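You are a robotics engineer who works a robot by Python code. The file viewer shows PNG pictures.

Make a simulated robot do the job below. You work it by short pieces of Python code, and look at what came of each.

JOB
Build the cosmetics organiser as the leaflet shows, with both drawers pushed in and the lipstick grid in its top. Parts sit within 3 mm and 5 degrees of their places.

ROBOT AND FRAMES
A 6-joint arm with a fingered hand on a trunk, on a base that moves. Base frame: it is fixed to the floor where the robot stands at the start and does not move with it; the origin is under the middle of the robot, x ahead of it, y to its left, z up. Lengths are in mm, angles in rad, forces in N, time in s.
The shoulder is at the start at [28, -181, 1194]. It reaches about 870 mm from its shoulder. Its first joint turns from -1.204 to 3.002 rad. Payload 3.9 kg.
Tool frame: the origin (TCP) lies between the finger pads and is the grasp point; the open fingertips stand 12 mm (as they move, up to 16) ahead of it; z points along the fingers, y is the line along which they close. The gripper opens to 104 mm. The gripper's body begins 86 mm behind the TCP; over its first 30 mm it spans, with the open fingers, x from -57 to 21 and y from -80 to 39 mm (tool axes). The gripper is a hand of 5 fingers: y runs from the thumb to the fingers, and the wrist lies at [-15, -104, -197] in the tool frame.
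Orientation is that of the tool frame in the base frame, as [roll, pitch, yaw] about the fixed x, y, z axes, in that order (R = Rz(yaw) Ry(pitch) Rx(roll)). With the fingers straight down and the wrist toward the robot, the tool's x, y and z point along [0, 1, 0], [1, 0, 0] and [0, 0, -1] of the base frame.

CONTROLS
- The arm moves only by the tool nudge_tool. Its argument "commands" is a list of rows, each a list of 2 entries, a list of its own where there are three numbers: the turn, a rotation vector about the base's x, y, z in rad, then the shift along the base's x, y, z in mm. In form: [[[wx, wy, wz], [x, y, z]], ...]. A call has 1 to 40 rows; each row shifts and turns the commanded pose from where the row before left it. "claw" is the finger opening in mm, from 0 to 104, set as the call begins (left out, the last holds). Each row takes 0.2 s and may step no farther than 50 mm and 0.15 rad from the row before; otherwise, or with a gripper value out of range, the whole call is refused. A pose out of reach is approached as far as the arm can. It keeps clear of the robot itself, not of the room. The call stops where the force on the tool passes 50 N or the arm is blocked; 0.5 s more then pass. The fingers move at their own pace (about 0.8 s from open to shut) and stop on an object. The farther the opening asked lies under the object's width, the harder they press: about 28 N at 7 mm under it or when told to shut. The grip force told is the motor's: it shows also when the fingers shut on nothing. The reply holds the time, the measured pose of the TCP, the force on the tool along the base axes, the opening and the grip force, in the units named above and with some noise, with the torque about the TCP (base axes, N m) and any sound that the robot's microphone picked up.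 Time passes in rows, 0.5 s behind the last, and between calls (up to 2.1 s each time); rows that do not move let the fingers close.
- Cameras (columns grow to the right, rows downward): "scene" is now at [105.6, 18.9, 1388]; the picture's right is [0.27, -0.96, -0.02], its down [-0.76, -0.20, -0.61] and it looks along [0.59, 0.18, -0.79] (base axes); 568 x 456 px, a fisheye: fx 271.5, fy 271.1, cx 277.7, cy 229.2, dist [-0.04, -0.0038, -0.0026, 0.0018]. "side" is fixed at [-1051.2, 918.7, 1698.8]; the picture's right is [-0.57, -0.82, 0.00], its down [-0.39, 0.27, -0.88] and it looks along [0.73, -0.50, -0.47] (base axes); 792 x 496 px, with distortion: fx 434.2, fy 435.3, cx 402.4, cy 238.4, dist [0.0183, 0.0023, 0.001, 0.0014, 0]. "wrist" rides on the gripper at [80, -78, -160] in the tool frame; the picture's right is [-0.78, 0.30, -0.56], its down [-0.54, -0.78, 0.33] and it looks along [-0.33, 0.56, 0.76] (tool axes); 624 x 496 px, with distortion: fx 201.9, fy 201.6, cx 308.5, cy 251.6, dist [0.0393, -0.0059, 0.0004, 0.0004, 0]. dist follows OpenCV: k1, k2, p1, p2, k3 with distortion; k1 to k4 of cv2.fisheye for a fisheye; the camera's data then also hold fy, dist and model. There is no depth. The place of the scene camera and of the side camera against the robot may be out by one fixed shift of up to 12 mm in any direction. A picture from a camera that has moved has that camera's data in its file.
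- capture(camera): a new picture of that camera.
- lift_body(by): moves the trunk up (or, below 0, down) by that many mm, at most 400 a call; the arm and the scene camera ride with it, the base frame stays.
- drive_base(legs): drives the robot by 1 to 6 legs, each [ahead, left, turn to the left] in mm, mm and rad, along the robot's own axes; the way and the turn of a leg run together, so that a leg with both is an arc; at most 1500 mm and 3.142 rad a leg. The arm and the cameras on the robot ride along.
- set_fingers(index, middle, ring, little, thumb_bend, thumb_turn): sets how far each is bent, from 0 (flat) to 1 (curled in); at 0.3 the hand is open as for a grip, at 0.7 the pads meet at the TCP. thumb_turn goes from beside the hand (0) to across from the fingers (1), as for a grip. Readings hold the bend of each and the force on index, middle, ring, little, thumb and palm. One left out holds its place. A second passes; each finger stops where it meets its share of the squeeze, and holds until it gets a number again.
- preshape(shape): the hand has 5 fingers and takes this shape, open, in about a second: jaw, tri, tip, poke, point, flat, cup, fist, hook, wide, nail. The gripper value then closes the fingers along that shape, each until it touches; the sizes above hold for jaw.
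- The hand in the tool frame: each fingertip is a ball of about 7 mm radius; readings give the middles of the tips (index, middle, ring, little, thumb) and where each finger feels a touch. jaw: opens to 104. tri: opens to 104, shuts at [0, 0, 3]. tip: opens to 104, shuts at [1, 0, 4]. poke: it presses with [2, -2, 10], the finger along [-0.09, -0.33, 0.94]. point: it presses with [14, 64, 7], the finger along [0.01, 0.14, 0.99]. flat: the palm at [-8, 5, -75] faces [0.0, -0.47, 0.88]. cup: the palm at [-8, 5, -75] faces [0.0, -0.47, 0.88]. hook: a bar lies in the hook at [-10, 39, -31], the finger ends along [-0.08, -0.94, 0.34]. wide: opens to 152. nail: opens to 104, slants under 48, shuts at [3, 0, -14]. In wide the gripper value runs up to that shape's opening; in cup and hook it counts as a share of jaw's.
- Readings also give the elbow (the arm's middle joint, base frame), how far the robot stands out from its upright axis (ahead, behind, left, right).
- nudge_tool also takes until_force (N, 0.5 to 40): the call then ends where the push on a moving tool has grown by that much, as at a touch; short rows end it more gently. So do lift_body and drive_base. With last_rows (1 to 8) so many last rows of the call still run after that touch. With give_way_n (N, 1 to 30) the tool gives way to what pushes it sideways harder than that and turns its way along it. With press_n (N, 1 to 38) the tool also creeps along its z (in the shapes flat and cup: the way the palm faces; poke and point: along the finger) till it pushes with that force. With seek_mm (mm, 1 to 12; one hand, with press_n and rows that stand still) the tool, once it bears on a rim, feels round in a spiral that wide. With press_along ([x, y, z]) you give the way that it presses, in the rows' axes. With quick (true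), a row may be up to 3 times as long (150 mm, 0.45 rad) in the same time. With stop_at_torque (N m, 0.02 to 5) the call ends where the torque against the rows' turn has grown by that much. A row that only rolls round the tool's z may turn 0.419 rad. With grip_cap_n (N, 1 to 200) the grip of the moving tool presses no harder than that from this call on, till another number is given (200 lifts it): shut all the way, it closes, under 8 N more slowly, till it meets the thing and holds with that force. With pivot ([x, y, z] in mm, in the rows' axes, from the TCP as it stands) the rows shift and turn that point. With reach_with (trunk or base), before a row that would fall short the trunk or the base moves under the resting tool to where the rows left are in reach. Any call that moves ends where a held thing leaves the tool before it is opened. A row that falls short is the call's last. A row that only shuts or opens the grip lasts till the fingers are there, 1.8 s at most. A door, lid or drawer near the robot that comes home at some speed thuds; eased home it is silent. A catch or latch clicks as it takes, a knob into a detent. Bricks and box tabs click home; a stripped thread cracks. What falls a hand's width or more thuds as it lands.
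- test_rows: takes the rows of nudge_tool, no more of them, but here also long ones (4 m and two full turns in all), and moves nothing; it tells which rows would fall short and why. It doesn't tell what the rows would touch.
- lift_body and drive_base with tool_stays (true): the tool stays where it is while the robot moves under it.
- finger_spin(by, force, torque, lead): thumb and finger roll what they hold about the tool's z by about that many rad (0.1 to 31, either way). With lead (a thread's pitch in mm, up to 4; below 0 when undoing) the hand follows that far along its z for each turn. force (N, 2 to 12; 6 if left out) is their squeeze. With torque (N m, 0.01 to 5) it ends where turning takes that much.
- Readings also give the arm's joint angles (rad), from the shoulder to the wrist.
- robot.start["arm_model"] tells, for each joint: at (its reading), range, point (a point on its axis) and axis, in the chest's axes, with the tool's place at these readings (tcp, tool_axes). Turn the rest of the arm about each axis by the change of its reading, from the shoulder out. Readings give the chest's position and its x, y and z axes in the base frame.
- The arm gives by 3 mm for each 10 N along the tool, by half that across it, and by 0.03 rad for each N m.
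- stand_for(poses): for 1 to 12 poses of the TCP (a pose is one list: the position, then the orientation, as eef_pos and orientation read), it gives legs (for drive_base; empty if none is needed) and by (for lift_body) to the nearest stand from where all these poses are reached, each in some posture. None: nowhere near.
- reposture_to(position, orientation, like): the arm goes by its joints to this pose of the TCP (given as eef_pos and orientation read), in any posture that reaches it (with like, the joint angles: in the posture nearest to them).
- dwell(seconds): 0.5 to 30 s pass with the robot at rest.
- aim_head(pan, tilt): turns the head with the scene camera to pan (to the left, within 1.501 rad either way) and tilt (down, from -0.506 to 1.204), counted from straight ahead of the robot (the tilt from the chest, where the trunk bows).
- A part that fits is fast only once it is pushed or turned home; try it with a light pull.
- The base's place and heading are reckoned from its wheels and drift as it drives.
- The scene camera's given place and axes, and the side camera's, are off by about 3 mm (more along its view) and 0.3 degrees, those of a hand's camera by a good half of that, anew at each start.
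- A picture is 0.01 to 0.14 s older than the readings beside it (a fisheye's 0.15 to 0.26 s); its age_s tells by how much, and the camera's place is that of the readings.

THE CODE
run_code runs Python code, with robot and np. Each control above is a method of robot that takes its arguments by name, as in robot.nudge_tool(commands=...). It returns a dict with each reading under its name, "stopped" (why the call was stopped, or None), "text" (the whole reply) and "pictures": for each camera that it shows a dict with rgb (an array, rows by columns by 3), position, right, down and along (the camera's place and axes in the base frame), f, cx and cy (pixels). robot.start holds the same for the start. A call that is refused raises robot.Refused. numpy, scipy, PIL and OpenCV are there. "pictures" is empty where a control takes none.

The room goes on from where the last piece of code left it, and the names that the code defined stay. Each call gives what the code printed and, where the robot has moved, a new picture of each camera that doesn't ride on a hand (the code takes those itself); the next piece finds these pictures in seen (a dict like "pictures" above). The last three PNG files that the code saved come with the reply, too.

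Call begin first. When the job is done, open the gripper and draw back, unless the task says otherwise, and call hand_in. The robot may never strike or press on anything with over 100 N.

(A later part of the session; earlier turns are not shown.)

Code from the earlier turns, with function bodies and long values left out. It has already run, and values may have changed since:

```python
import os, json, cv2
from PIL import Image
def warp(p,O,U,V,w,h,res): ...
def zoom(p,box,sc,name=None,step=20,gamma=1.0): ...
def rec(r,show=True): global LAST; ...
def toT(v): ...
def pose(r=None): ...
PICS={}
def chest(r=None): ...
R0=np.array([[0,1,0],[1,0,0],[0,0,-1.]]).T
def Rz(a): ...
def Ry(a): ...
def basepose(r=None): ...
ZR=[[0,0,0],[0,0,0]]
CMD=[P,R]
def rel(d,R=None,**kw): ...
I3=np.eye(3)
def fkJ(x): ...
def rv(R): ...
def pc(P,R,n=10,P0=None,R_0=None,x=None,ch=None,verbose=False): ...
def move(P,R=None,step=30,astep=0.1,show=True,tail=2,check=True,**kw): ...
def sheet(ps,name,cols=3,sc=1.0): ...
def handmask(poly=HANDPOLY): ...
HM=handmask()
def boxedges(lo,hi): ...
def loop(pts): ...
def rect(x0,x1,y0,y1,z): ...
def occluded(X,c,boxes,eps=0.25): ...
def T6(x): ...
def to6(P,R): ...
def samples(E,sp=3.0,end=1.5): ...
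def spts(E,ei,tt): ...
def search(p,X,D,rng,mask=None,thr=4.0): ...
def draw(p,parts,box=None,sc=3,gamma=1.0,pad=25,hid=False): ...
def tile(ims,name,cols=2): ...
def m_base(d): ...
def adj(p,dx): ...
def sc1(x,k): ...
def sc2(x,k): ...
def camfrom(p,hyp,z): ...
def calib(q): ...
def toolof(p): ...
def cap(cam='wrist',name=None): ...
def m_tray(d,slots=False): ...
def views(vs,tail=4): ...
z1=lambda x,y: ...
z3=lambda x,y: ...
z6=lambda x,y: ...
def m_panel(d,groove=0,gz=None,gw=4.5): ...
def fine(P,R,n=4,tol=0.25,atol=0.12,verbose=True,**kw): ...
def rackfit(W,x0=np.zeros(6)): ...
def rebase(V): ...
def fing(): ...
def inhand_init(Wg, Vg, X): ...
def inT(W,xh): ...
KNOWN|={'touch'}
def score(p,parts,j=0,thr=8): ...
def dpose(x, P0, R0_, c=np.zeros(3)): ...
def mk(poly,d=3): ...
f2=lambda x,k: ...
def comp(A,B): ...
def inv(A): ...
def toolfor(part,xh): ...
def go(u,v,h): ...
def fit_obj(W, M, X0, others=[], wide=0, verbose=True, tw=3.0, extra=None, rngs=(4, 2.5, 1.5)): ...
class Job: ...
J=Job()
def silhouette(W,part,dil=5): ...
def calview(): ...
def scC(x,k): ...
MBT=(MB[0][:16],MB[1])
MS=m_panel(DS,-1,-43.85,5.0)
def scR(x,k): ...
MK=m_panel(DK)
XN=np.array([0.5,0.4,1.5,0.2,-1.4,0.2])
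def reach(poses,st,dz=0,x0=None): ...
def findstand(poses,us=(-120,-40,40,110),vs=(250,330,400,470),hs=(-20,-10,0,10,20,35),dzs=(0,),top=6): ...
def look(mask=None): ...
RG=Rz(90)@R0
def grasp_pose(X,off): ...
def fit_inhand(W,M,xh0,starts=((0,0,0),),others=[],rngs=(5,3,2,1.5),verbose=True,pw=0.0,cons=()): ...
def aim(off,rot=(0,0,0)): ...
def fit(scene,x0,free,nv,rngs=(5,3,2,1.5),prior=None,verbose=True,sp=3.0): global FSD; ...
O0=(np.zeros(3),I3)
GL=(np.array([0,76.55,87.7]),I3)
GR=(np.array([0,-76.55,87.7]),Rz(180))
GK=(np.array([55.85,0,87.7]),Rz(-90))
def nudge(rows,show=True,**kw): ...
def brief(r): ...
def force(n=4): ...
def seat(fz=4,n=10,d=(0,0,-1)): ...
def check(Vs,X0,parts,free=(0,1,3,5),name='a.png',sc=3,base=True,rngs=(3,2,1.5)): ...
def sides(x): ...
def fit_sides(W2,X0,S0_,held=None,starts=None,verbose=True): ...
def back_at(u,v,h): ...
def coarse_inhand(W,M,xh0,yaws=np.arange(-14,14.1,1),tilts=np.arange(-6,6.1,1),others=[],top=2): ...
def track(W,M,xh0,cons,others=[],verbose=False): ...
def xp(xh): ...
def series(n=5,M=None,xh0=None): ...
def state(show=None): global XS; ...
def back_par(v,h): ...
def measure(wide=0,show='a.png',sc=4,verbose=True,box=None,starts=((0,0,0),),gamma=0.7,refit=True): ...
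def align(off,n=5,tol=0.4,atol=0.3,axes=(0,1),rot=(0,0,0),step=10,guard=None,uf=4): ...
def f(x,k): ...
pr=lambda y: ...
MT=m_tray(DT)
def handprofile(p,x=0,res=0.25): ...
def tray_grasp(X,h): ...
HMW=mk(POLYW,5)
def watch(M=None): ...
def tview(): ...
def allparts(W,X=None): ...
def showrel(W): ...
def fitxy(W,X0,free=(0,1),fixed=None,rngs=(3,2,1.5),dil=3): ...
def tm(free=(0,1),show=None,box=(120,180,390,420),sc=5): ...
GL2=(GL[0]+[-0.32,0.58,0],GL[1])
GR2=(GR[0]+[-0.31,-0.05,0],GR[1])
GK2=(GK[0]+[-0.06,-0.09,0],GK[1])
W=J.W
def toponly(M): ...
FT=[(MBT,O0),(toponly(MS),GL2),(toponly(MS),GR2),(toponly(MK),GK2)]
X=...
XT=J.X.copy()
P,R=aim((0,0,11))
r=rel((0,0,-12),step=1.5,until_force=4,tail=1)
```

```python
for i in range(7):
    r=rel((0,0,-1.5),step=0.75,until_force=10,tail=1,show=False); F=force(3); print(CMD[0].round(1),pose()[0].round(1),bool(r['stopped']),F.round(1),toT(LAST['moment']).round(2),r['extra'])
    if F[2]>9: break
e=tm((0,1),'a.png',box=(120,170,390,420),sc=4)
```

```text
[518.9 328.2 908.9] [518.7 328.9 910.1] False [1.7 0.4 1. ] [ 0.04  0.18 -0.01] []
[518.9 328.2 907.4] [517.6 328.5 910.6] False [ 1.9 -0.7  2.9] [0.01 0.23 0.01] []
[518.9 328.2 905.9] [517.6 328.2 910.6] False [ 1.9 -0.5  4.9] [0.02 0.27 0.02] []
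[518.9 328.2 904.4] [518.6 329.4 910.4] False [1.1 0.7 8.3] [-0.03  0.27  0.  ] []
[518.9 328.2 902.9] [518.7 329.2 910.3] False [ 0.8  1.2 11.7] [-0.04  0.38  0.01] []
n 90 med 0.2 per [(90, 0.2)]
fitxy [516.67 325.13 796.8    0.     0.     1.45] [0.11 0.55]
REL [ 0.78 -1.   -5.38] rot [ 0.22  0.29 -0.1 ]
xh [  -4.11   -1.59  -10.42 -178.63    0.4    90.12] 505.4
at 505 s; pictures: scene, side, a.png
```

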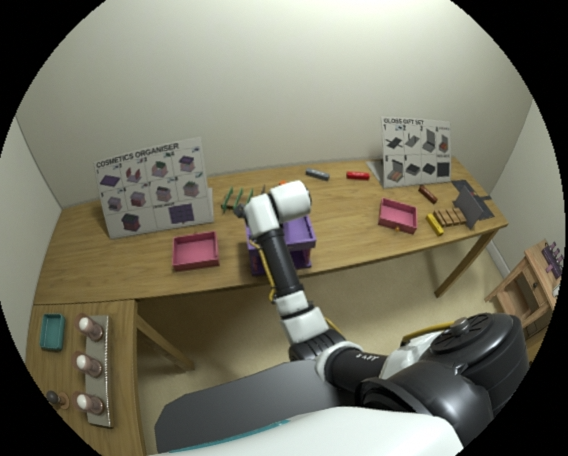

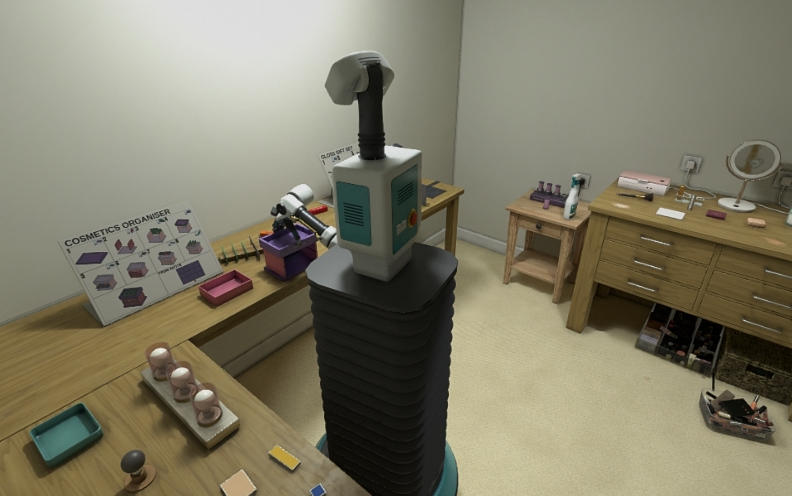

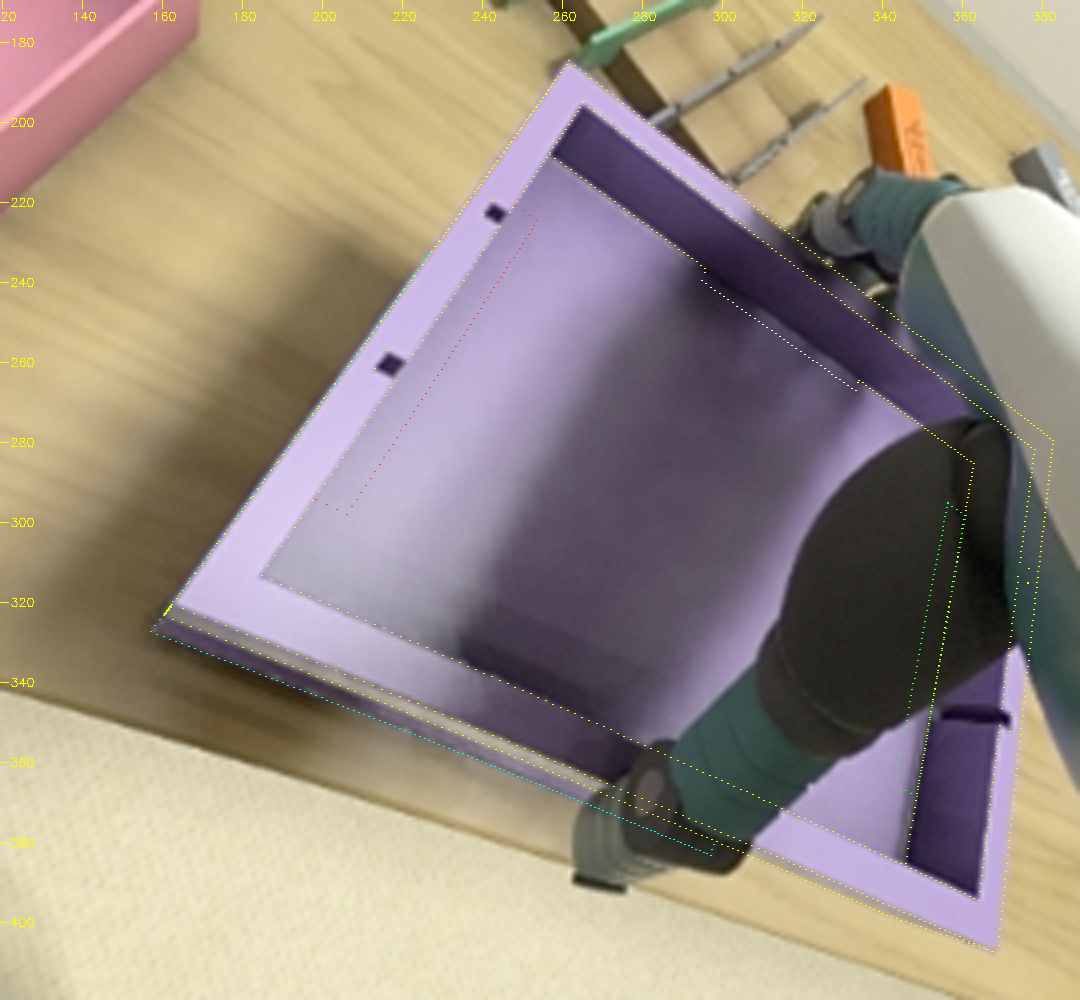

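```python
rel((0,0,6),step=3,show=True)
nudge([ZR]*5,claw=150); fing()
r=rel((0,0,45),step=10,until_force=6)
r=rel((-60,0,25),step=25)
W=look(HMW); zoom(W,(0,0,624,496),2,'a.png',gamma=.7)
```

```text
t 506.3 P [518.5 329.4 910.8] rpy [-1.2  0.9  1.4] F [ 2.5 -0.6  2.3] M [ 0.    0.16 -0.1 ] gap 127.2 gf 27.7 stop 
t 509.5 P [519.1 328.6 909.9] rpy [-1.2  0.9  1.4] F [ 0.5  0.8 -0.4] M [0.02 0.04 0.01] gap 149.7 gf 0.0 stop 
tips [[5.9, 82.5, -12.9], [-10.8, 82.4, -11.8], [-26.5, 81.7, -15.3], [-44.7, 76.7, -37.3], [-0.1, -83.3, -13.9]] ff [0.1, 0.0, 0.0, 0.0, 0.0, 0.1] bend [0.15, 0.17, 0.14, 0.0, 0.0, 1.0]
t 511.9 P [517.7 329.3 954.1] rpy [-1.2  0.9  1.4] F [-0.6  0.2  0.2] M [-0.    0.02  0.04] gap 149.7 gf 0.0 stop 
t 513.0 P [473.5 329.2 970.7] rpy [-1.2  0.9  1.4] F [-0.4  0.4  0.5] M [-0.02 -0.04 -0.02] gap 149.7 gf 0.0 stop 
   !! ["out of reach, approached as far as the arm can: row 3 (row 3: the arm would meet the robot's body; short by 18.0 mm and 0.0 rad)"]
at 513 s; pictures: scene, side, a.png
```

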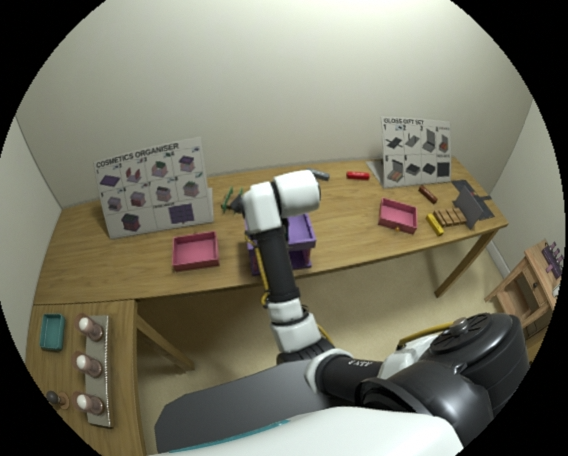

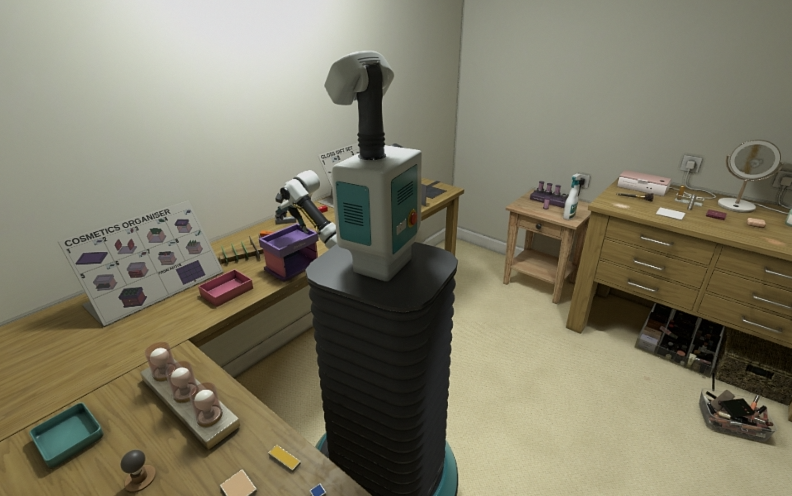

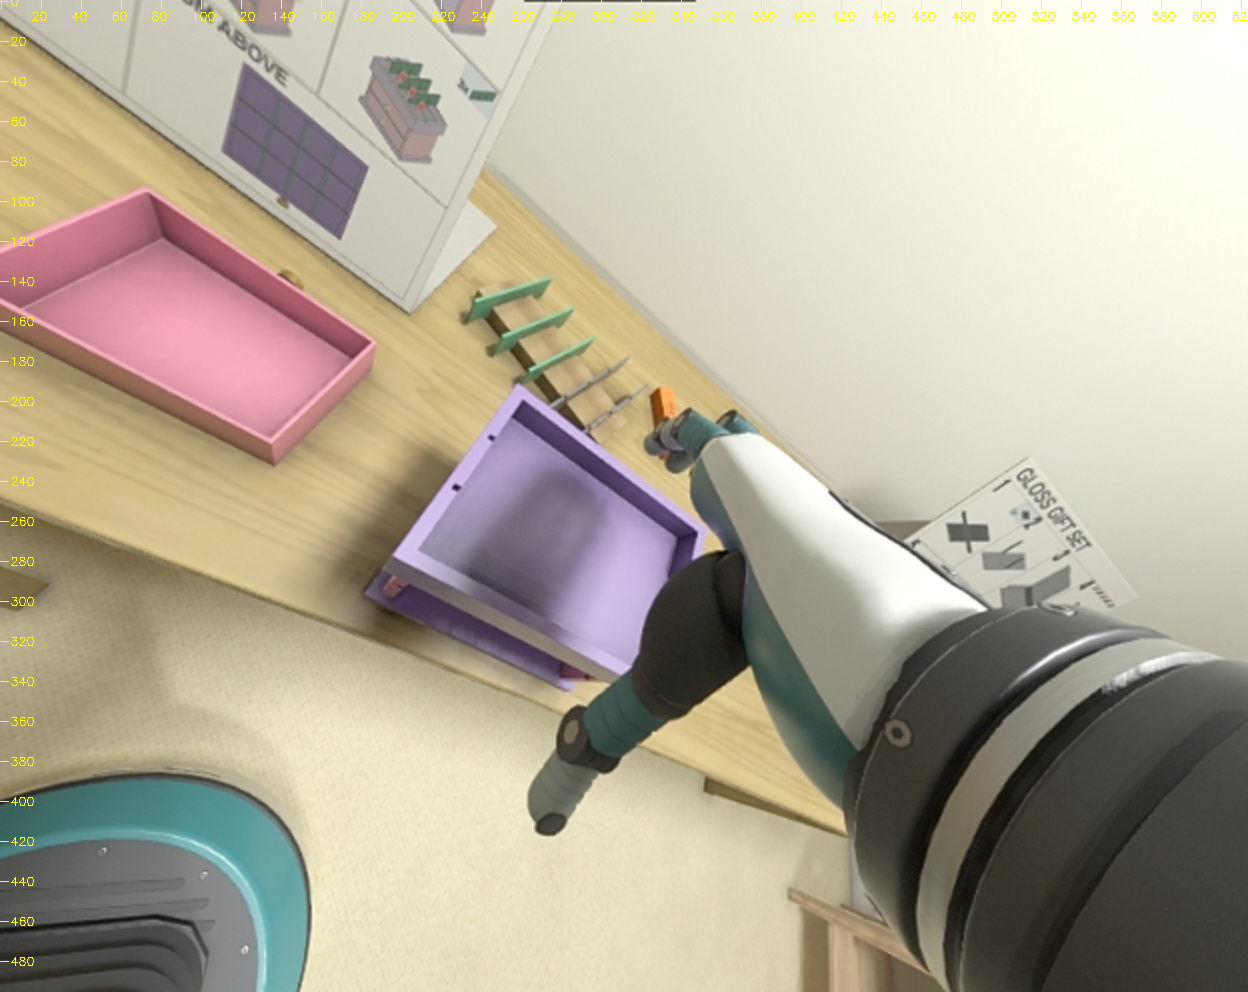

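```python
print(XN); print(robot.start['arm_model']); print(LAST['text']); print(basepose()); print(RG)
```

```text
[ 0.5  0.4  1.5  0.2 -1.4  0.2]
{'at': [0.68242, 0.66811, 0.0, 2.19981, 0.75817, -2.02266, 0.41312], 'range': [[-1.15192, 2.96706], [-0.40143, 2.56563], [0.0, 0.0], [0.03491, 2.51327], [-2.86234, 2.86234], [-2.00713, 2.00713], [-3.00197, 3.00197]], 'point': [[38.4, -107.8, 1.3], [38.4, -177.5, 1.6], [87.6, -239.2, -58.7], [225.6, -383.2, -180.3], [283.7, -362.5, -99.7], [371.6, -343.3, 95.7], [407.7, -343.5, 54.2]], 'axis': [[-0.0002, -1.0, 0.0032], [-0.7752, -0.0018, -0.6317], [0.0, 0.0, 0.0], [-0.3915, -0.7833, 0.4828], [0.3352, 0.3672, 0.8677], [0.305, -0.9136, 0.2688], [0.6556, -0.0033, -0.7551]], 'slides': [False, False, False, False, False, False, False], 'tcp': [489.4, -329.2, -93.9], 'tool_axes': [[-0.002, 1.0, -0.0062], [0.9976, 0.0024, 0.0692], [0.0692, -0.006, -0.9976]]}
clock: 513.0
eef_pos: [360.9, 449.8, 970.7]
orientation: [-3.126, 0.021, 1.883]
force: [-0.5, 0.3, 0.5]
moment: [-0.01, -0.04, -0.02]
finger_gap: 149.7
grasp_force: 0.0
shape: wide
bend: [0.15, 0.17, 0.14, 0.0, 0.0, 1.0]
finger forces: [0.0, 0.0, 0.0, 0.0, 0.0, 0.1]
fingertips: [[5.9, 82.5, -12.9], [-10.8, 82.4, -11.8], [-26.5, 81.7, -15.3], [-44.7, 76.7, -37.3], [-0.1, -83.3, -13.9]]
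joint angles: [0.319, -0.169, 0.0, 1.963, -0.314, -1.639, 0.098]
elbow: [17.9, 347.0, 992.4]
out of reach, approached as far as the arm can: row 3 (row 3: the arm would meet the robot's body; short by 18.0 mm and 0.0 rad)
joints allow a turn about the tool's z of: [0.0, -1.571]
trunk travel left (down, up): [-399.0, 58.0]
robot x, y, heading: [-166.4, 387.0, 0.54]
stands out: [578.0, 317.0, 290.0, 285.0]
chest position: [-186.1, 368.0, 1295.8]
chest axes: [[0.857, 0.5153, -0.0109], [-0.5153, 0.857, 0.0018], [0.0103, 0.004, 0.9999]]
head pan, tilt: [-0.4, 0.85]
(np.float64(-50.04331683003285), np.float64(418.27458258977316), np.float64(14.49583221680983))
[[-1.  0.  0.]
 [ 0.  1.  0.]
 [ 0.  0. -1.]]
at 513 s; pictures: none, as the robot has not moved
```

```python
RH=Ry(-90)@R0; print(RH)
poses=[(np.array([330,323,840.]),RH),(np.array([470,323,840.]),RH),(np.array([330,323,950.]),Ry(-45)@R0)]
res=findstand(poses,us=(-450,-350,-250,-150),vs=(330,400,470),hs=(0,15,30),dzs=(0,-100,-250,-380),top=25)
```

```text
[[ 0.  0.  1.]
 [ 1.  0.  0.]
 [ 0.  1. -0.]]
(-350, 330, 30, -380, np.float64(0.44), 72, array([ 0.28,  0.35,  1.61, -1.94, -0.58,  2.04]), array([-94., 136., 625.]))
(-350, 400, 30, -380, np.float64(0.37), 69, array([ 0.16,  0.58,  1.67, -1.76, -0.66,  2.09]), array([-95., 126., 647.]))
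(-250, 470, 15, -380, np.float64(0.27), 65, array([ 0.05,  0.45,  1.9 , -1.89, -0.48,  2.17]), array([-112.,  168.,  620.]))
(-350, 470, 30, -380, np.float64(0.25), 52, array([-0.01,  0.85,  1.68, -1.6 , -0.81,  2.23]), array([-100.,  115.,  699.]))
(-250, 470, 15, -250, np.float64(0.22), 60, array([-0.04,  0.39,  1.63, -2.39, -0.69,  2.68]), array([-145.,  178.,  740.]))
(-250, 330, 30, -380, np.float64(0.21), 75, array([ 0.05,  0.24,  1.94, -1.89, -0.59,  1.83]), array([-72., 130., 596.]))
(-250, 330, 30, -250, np.float64(0.19), 91, array([-0.06,  0.23,  1.66, -2.29, -0.8 ,  2.34]), array([-103.,  113.,  724.]))
(-250, 400, 30, -380, np.float64(0.18), 67, array([-0.1 ,  0.56,  2.01, -1.66, -0.77,  1.88]), array([-60.,  95., 635.]))
(-250, 400, 30, -250, np.float64(0.13), 65, array([-0.18,  0.45,  1.71, -2.1 , -0.9 ,  2.36]), array([-99., 109., 748.]))
(-150, 470, 15, -100, np.float64(0.13), 65, array([-0.25, -0.04,  1.53,  0.22,  0.98, -0.3 ]), array([-149.,  293.,  869.]))
(-350, 330, 30, -250, np.float64(0.13), 49, array([ 0.2 ,  0.31,  1.34, -2.33, -0.8 ,  2.48]), array([-120.,  135.,  743.]))
(-150, 400, 30, -100, np.float64(0.13), 52, array([-0.33,  0.23,  1.41, -2.49, -1.23,  2.69]), array([-79., 141., 883.]))
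(-350, 470, 0, -380, np.float64(0.15), 22, array([ 0.5 , -0.22,  1.49, -0.14,  0.24, -0.08]), array([-160.,  357.,  645.]))
(-150, 470, 30, -100, np.float64(0.1), 28, array([-0.42,  0.39,  1.41, -2.35, -1.3 ,  2.75]), array([-73., 158., 906.]))
(-250, 400, 15, -250, np.float64(0.06), 69, array([ 0.01, -0.18,  1.8 ,  0.21,  0.47, -0.49]), array([-178.,  291.,  721.]))
(-350, 400, 30, -250, np.float64(0.06), 59, array([ 0.1 ,  0.48,  1.39, -2.18, -0.83,  2.53]), array([-123.,  142.,  757.]))
(-350, 400, 15, -380, np.float64(0.05), 65, array([ 0.39,  0.22,  1.54, -2.33, -0.37,  2.43]), array([-130.,  193.,  628.]))
(-350, 330, 15, -380, np.float64(0.04), 63, array([ 0.44,  0.04,  1.49, -2.51, -0.38,  2.42]), array([-128.,  186.,  628.]))
(-250, 470, 0, -380, np.float64(0.02), 33, array([ 0.2 , -0.24,  2.1 ,  0.89, -0.13, -1.11]), array([-149.,  366.,  606.]))
(-250, 330, 30, -100, np.float64(0.01), 9, array([ 0.02,  0.17,  1.11, -2.57, -1.16,  2.71]), array([-90., 145., 871.]))
at 513 s; pictures: none, as the robot has not moved
```

```python
rel((40,-40,40),Rz(10)@R0,show=True)
rec(robot.preshape(shape='tri'),False); nudge([ZR]*3,claw=30,show=False)
go(-350,330,30); brief(LAST)
r=rec(robot.lift_body(by=-150,tool_stays=True)); CMD[0],CMD[1]=pose(); print(chest(), LAST['joint angles'],LAST['trunk travel left (down, up)'])
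```

```text
t 514.3 P [ 514.5  288.8 1011.9] rpy [ 0.3 -0.4 10.2] F [-0.  -0.1 -1.2] M [-0.05  0.    0.05] gap 149.7 gf 0.0 stop 
t 520.5 P [ 225.   355.4 1011.8] rpy [ 0.3 -0.4 25.5] F [-0.3  0.4  1. ] M [ 0.   -0.03 -0.01] gap 29.4 gf 0.1 stop 
base [-352.4  327.4   30. ]
t 521.0 P [ 225.3  355.9 1011.7] rpy [ 0.3 -0.4 25.5] F [-0.2 -0.   0.3] M [-0.02 -0.01  0.  ] gap 29.4 gf 0.1 stop 
t 522.9 P [ 226.5  354.3 1012.5] rpy [ 0.2 -0.4 25.5] F [-0.5  0.3 -0.2] M [ 0.01 -0.04  0.02] gap 29.4 gf 0.0 stop 
(array([-363.38,  316.82, 1215.7 ]), array([[ 0.87, -0.5 ,  0.05],
       [ 0.5 ,  0.87,  0.02],
       [-0.05,  0.  ,  1.  ]])) [0.642, 0.12, 0.0, 2.042, 0.082, -1.977, 0.101] [-318.0, 139.0]
at 523 s; pictures: scene, side
```

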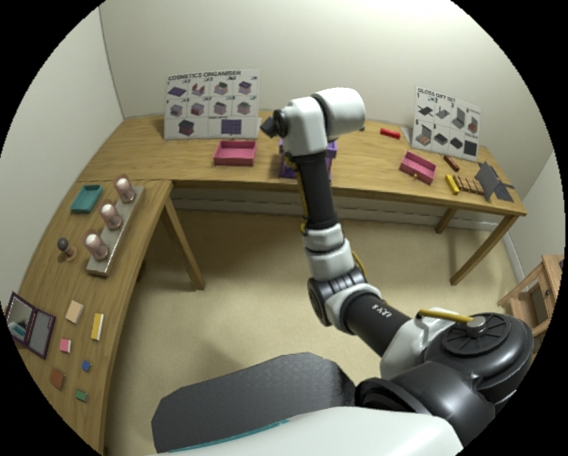

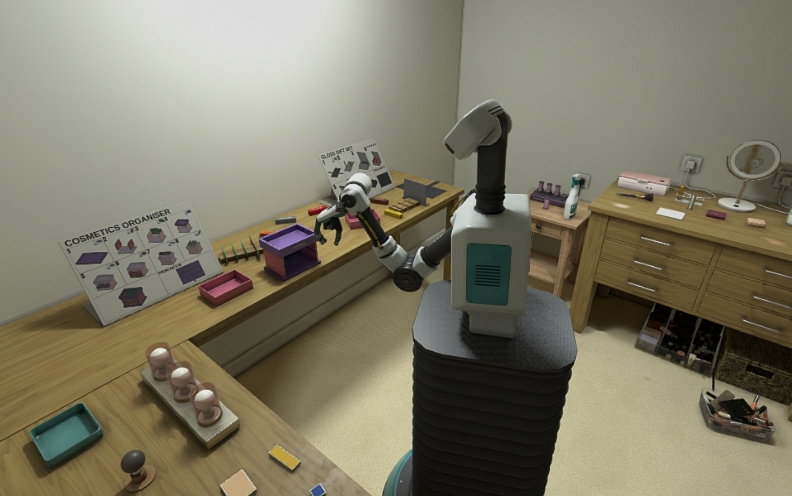

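```python
print(LAST['stopped'], LAST['text'][-200:])
P=np.array([260,323,940.]); R=Ry(-45)@R0; print(pc(P,R))
move(P,R)
r=rec(robot.lift_body(by=-150,tool_stays=True)); CMD[0],CMD[1]=pose(); print(chest(), LAST['joint angles'],LAST['trunk travel left (down, up)'],r['stopped'])
print(pc([330,323,840],RH,verbose=True))
W=look(HM); zoom(W,(0,0,624,496),2,'a.png',gamma=.7)
```

```text
None tands out: [573.0, 319.0, 290.0, 329.0]
chest position: [-438.2, 201.0, 1215.7]
chest axes: [[0.6888, 0.7231, -0.0521], [-0.724, 0.6898, 0.0023], [0.0376, 0.0361, 0.9986]]
head pan, tilt: [-0.4, 0.85]
{'err': 0.1, 'mar': 0.14, 'sv': 73.98, 'ez': 884.43, 'x': array([ 0.07, -0.02,  1.91, -0.87, -0.71,  0.79]), 'elbow': array([-215.,  206.,  884.])}
t 525.3 P [258.4 322.7 940.2] rpy [  0.  -45.    0.1] F [0.5 0.3 0.1] M [-0.   -0.01  0.  ] gap 29.4 gf 0.1 stop 
t 526.6 P [258.1 323.6 941.2] rpy [  0.1 -45.    0.1] F [-0.5  0.5  0. ] M [0.   0.01 0.  ] gap 29.4 gf 0.1 stop 
(array([-357.51,  320.1 , 1181.4 ]), array([[ 0.86, -0.5 ,  0.07],
       [ 0.5 ,  0.87,  0.04],
       [-0.08,  0.  ,  1.  ]])) [0.127, -0.07, 0.0, 2.039, -0.777, -0.803, 0.599] [-284.0, 173.0] None
0.1 [ 0.09 -0.01  1.95 -0.92 -0.67  0.83] 0.0 68 elbow [-209.  205.  849.] wrist [ 48. 308. 980.]
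0.2 [ 0.06  0.05  1.85 -1.14 -0.58  1.12] 0.0 57 elbow [-207.  183.  849.] wrist [ 52. 308. 953.]
0.3 [ 0.05  0.12  1.75 -1.4  -0.54  1.45] 0.2 57 elbow [-199.  161.  850.] wrist [ 57. 308. 925.]
0.4 [ 0.05  0.18  1.65 -1.65 -0.55  1.77] 0.1 64 elbow [-190.  145.  853.] wrist [ 64. 308. 897.]
0.5 [ 0.06  0.21  1.56 -1.88 -0.59  2.04] 0.1 74 elbow [-180.  136.  856.] wrist [ 72. 308. 870.]
0.6 [ 0.08  0.24  1.45 -2.07 -0.65  2.26] 0.1 85 elbow [-169.  133.  858.] wrist [ 81. 308. 842.]
0.7 [ 0.12  0.25  1.34 -2.24 -0.74  2.43] 0.1 93 elbow [-157.  136.  860.] wrist [ 92. 308. 815.]
0.8 [ 0.17  0.25  1.21 -2.37 -0.85  2.58] 0.1 96 elbow [-143.  143.  863.] wrist [104. 308. 788.]
0.9 [ 0.24  0.25  1.06 -2.48 -0.98  2.69] 0.1 90 elbow [-126.  154.  868.] wrist [118. 308. 762.]
1.0 [ 0.32  0.25  0.86 -2.57 -1.14  2.8 ] 0.1 75 elbow [-103.  168.  875.] wrist [133. 308. 736.]
{'err': 0.19, 'mar': 0.2, 'sv': 56.89, 'ez': 848.53, 'x': array([ 0.32,  0.25,  0.86, -2.57, -1.14,  2.8 ]), 'elbow': array([-103.,  168.,  875.])}
at 527 s; pictures: scene, side, a.png
```

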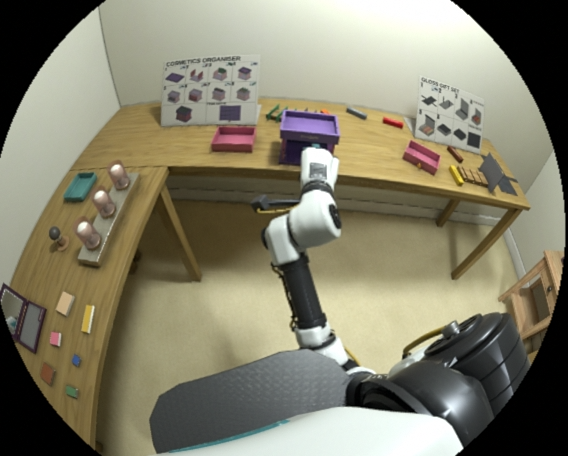

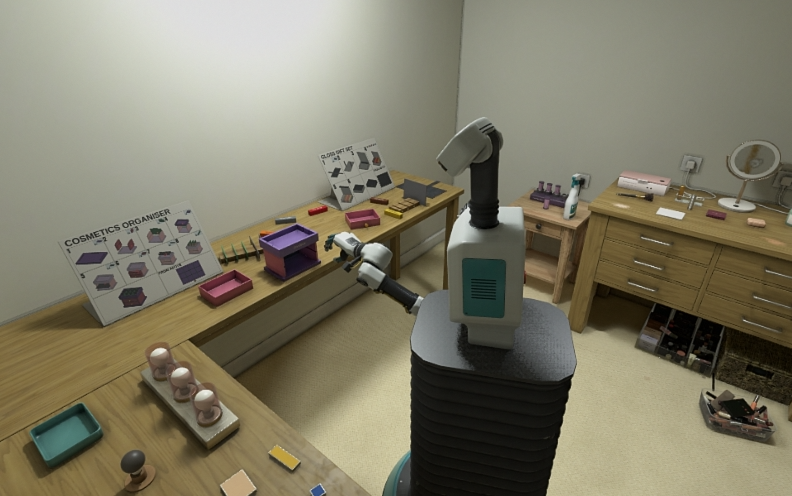

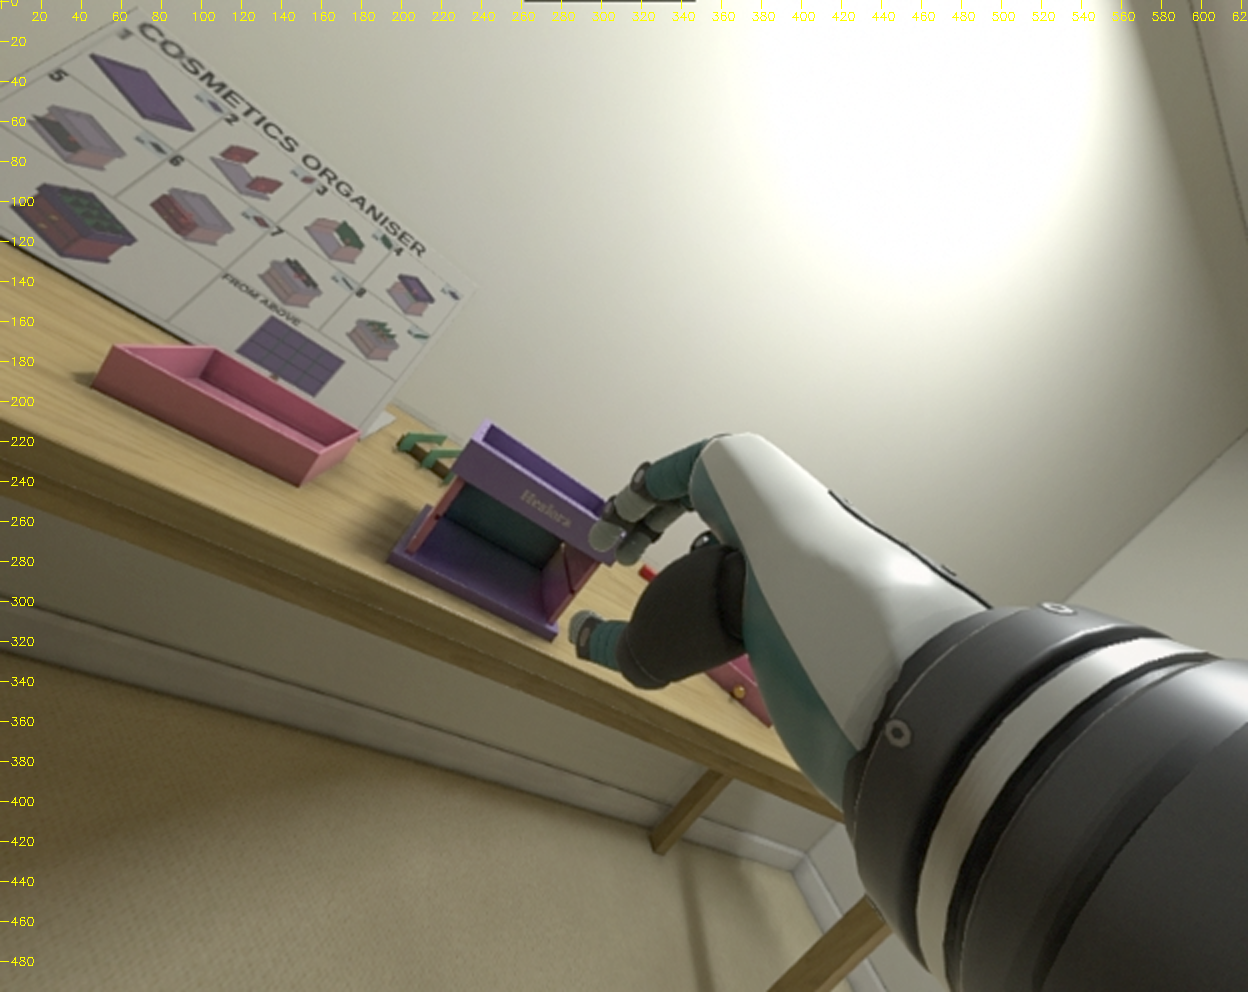

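```python
PICS['f0']=W
move([280,323,880],Ry(-80)@R0)
r=rec(robot.lift_body(by=-150,tool_stays=True)); CMD[0],CMD[1]=pose(); print(chest(), LAST['joint angles'],LAST['trunk travel left (down, up)'],r['stopped'])
print([l for l in r['text'].split('\n') if l.split(':')[0] not in KNOWN])
print(pc([330,323,840],RH), pc([470,323,840],RH))
W=look(HM); PICS['f1']=W
FULL=[(MBT,O0),(MS,GL2),(MS,GR2),(MK,GK2),(MT,(np.array([0,0,122.]),I3))]
X=fit_obj(W,FULL,XT,wide=24,tw=8)
Image.fromarray(draw(W,[(*m,*comp(T6(X),o)) for m,o in FULL],sc=6,gamma=.6)).save('a.png')
```

```text
t 528.5 P [280.7 321.9 880.3] rpy [  0.7 -80.   -1. ] F [-0.7  0.7 -0.2] M [ 0.01 -0.03  0.01] gap 29.4 gf 0.1 stop 
t 531.5 P [279.5 320.2 881.1] rpy [  0.7 -79.8  -0.8] F [ 0.1 -0.7 -0.2] M [ 0.03 -0.02 -0.04] gap 29.4 gf 0.1 stop 
(array([-313.89,  346.74, 1020.  ]), array([[ 0.83, -0.5 ,  0.23],
       [ 0.48,  0.87,  0.13],
       [-0.27,  0.  ,  0.96]])) [0.169, 0.279, 0.0, 2.009, -1.651, -0.616, 1.686] [-134.0, 323.0] None
[]
{'err': 0.0, 'mar': 0.54, 'sv': 73.67, 'ez': 695.07, 'x': array([ 0.27,  0.39,  1.65, -2.1 , -0.77,  2.29]), 'elbow': array([-104.,  117.,  705.])} {'err': 0.01, 'mar': 0.37, 'sv': 73.33, 'ez': 696.96, 'x': array([ 0.67,  0.43,  1.11, -2.34, -0.74,  2.63]), 'elbow': array([  2., 165., 746.])}
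n 563 med 0.23 per [(119, 0.47), (91, 0.28), (129, 0.23), (85, 0.23), (139, 0.13)]
obj [514.83 327.41 796.44   0.05   0.12   1.84] sd [0.54 0.17 0.12 0.06 0.07 0.15]
at 532 s; pictures: scene, side, a.png
```

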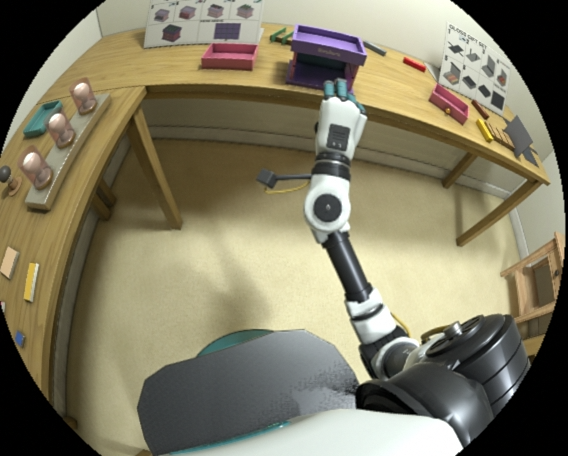

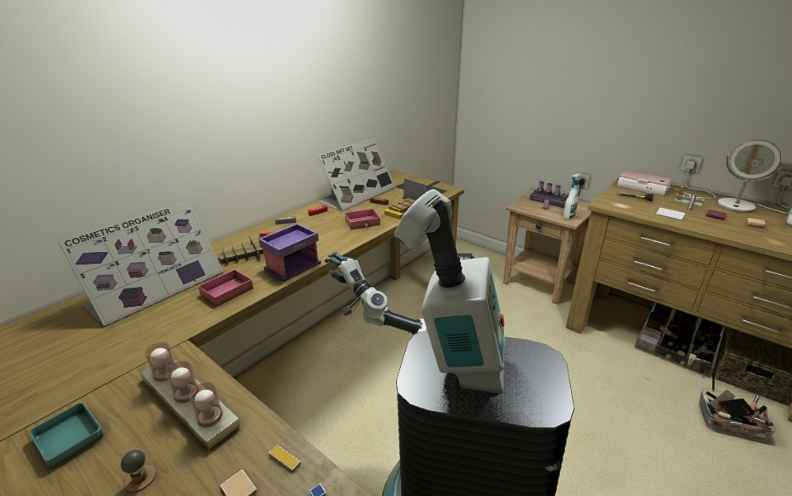

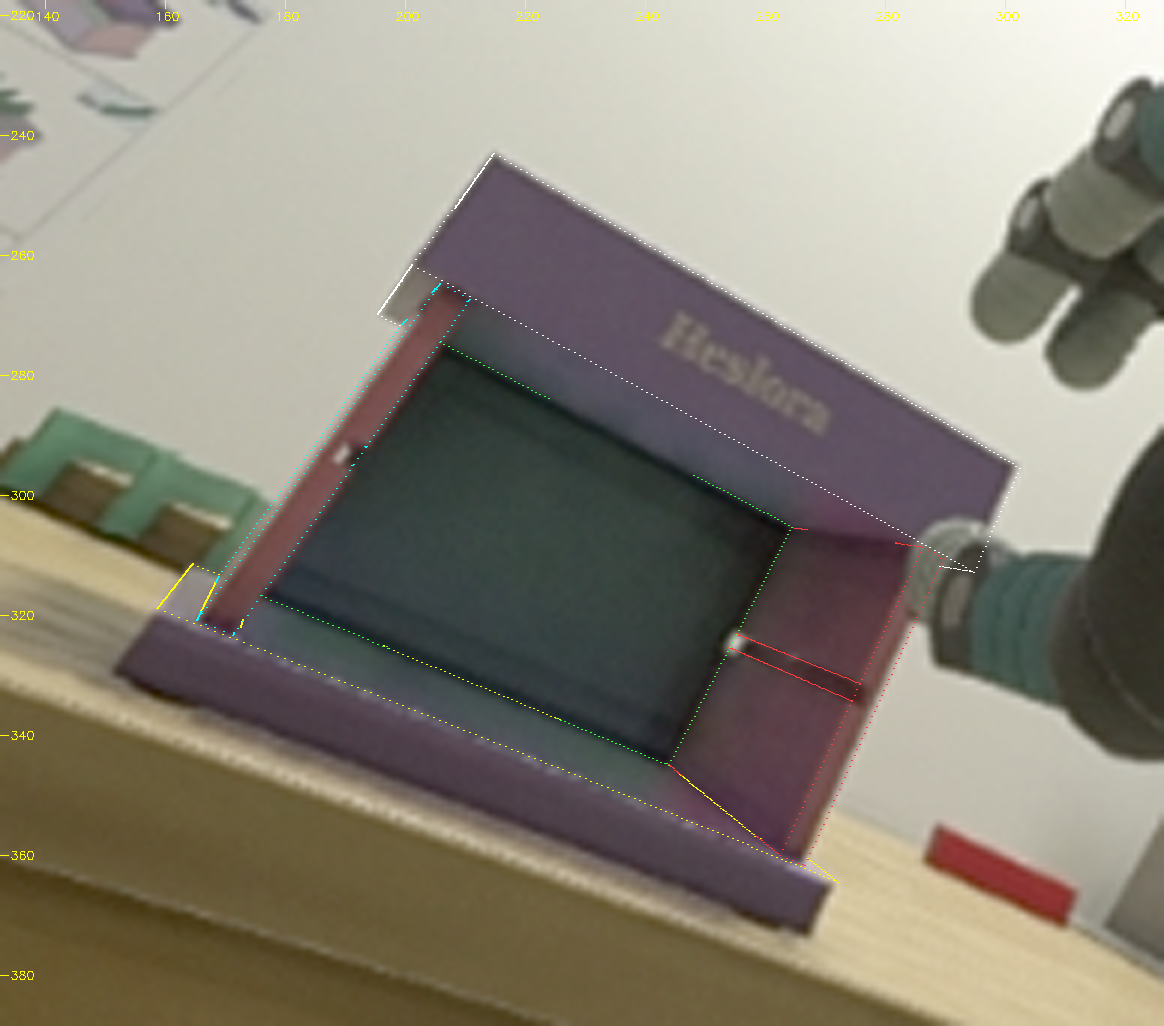

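```python
XF=X.copy(); Vs=[]
RHo=Rz(1.8)@RH
for P,R in (([380,327,870],Rz(1.8)@Ry(-80)@R0),([400,300,905],Rz(1.8)@Ry(-88)@R0),([400,240,905],Rz(1.8)@Ry(-88)@R0)):
    move(P,R,until_force=6); W=look(HM); Vs.append(W)
PICS['fv']=Vs
parts=[(MS,GL,np.array([0,0,-87.7])),(MS,GR,np.array([0,0,-87.7])),(MK,GK,np.array([0,0,-87.7])),(MT,(np.array([0,0,122.]),I3),np.zeros(3))]
x=check(Vs,XF,parts,free=(0,1,2,3,4,5),sc=3)
```

```text
t 536.1 P [381.5 328.9 871.2] rpy [  1.3 -80.2   0.4] F [-0.7  0.5  0.1] M [-0.02  0.03 -0.01] gap 29.4 gf 0.0 stop 
t 538.6 P [401.8 300.8 903.2] rpy [ -3.  -87.8   4.8] F [-0.6 -0.6 -0.1] M [-0.05 -0.02  0.  ] gap 29.4 gf 0.1 stop 
t 541.6 P [402.3 241.3 902. ] rpy [ -3.1 -87.9   5. ] F [-0.6 -0.6 -0.4] M [-0.01  0.    0.01] gap 29.4 gf 0.0 stop 
n 1613 med 0.13 per [(84, 0.17), (102, 0.13), (51, 0.1), (48, 0.11), (106, 0.05), (126, 0.21), (117, 0.19), (142, 0.13), (117, 0.09), (116, 0.08), (95, 0.16), (130, 0.2), (145, 0.19), (90, 0.1)]
X [515.58 326.45 797.08   0.05  -0.02   1.4 ]
[[ 1.14  0.12  0.61  0.11  0.14 -0.48]
 [ 0.85  1.28  0.58 -0.04  0.27  1.01]
 [-2.65  0.1   0.56  0.07 -0.76  0.55]
 [ 2.43  0.75  2.03  0.02  0.07  0.16]]
at 542 s; pictures: scene, side, a.png
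```

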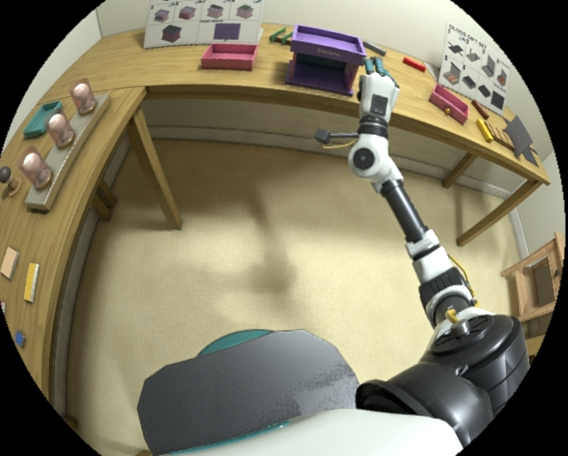

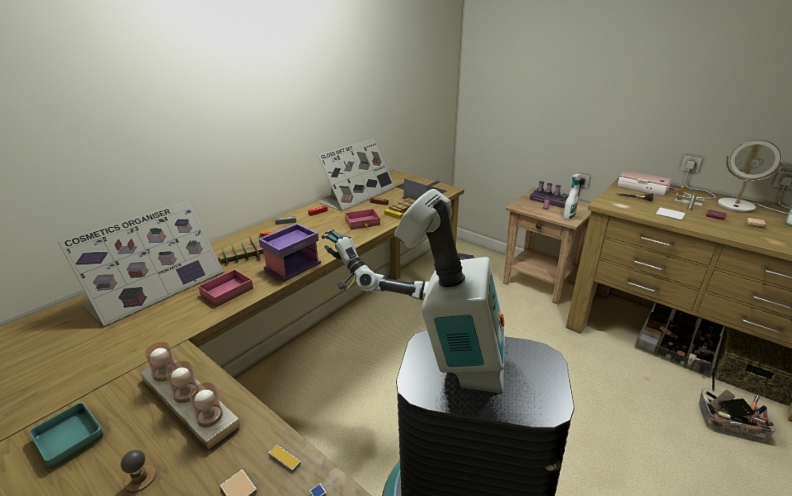

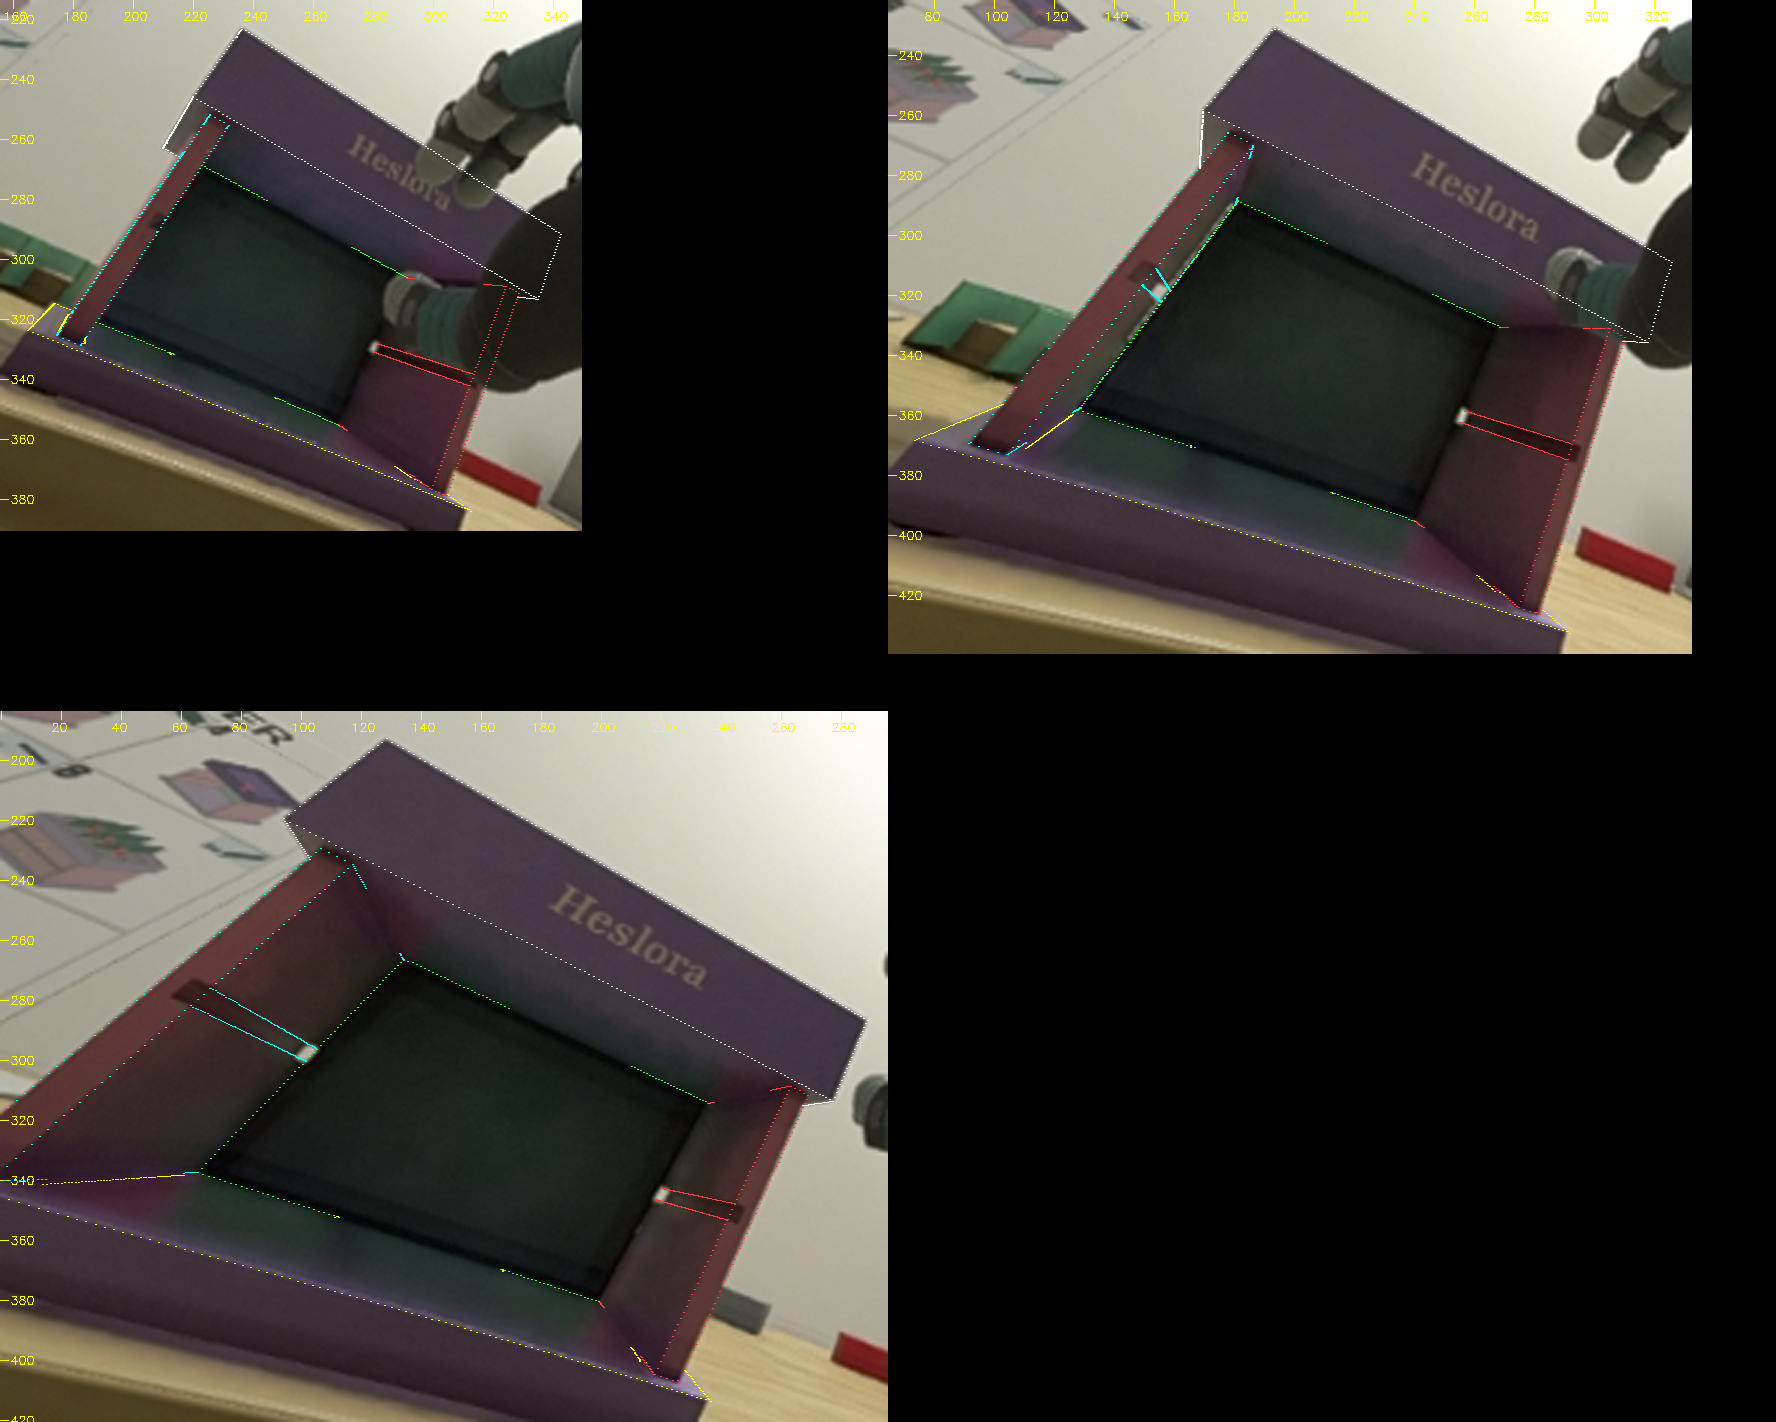

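```python
n=4; c0=6+6*n
Va=[adj(Vs[k],x[c0+6*k:c0+6*k+6]) for k in range(3)]
PB,RB=T6(x[:6])
def frontview(W,PB,RB,xf=-59.1,y0=95,y1=-95,z0=130,z1=-18,res=0.2,gamma=0.55,grid=True):
    im=warp(W,PB+RB@[xf,y0,z0],-RB[:,1],-RB[:,2],int((y0-y1)/res),int((z0-z1)/res),res)
    im=(255*(im/255.)**gamma).clip(0,255).astype(np.uint8).copy()
    if grid:
        for z in range(int(np.ceil(z1/5))*5,int(z0)+1,5):
            i=int((z0-z)/res); cv2.line(im,(0,i),(12,i),(255,255,0),1); cv2.putText(im,str(z),(14,i+4),0,0.35,(255,255,0),1)
        for y in range(int(np.ceil(y1/5))*5,int(y0)+1,5):
            j=int((y0-y)/res); cv2.line(im,(j,0),(j,10),(255,255,0),1); cv2.putText(im,str(y),(j-8,22),0,0.35,(255,255,0),1)
    return im
ims=[frontview(Va[k],PB,RB,y0=y0,y1=y0-36,z0=100,z1=-18,res=0.1) for k in (1,2) for y0 in (95,-59)]
Image.fromarray(np.hstack(ims)).save('a.png')
```

```text
at 542 s; pictures: a.png
```

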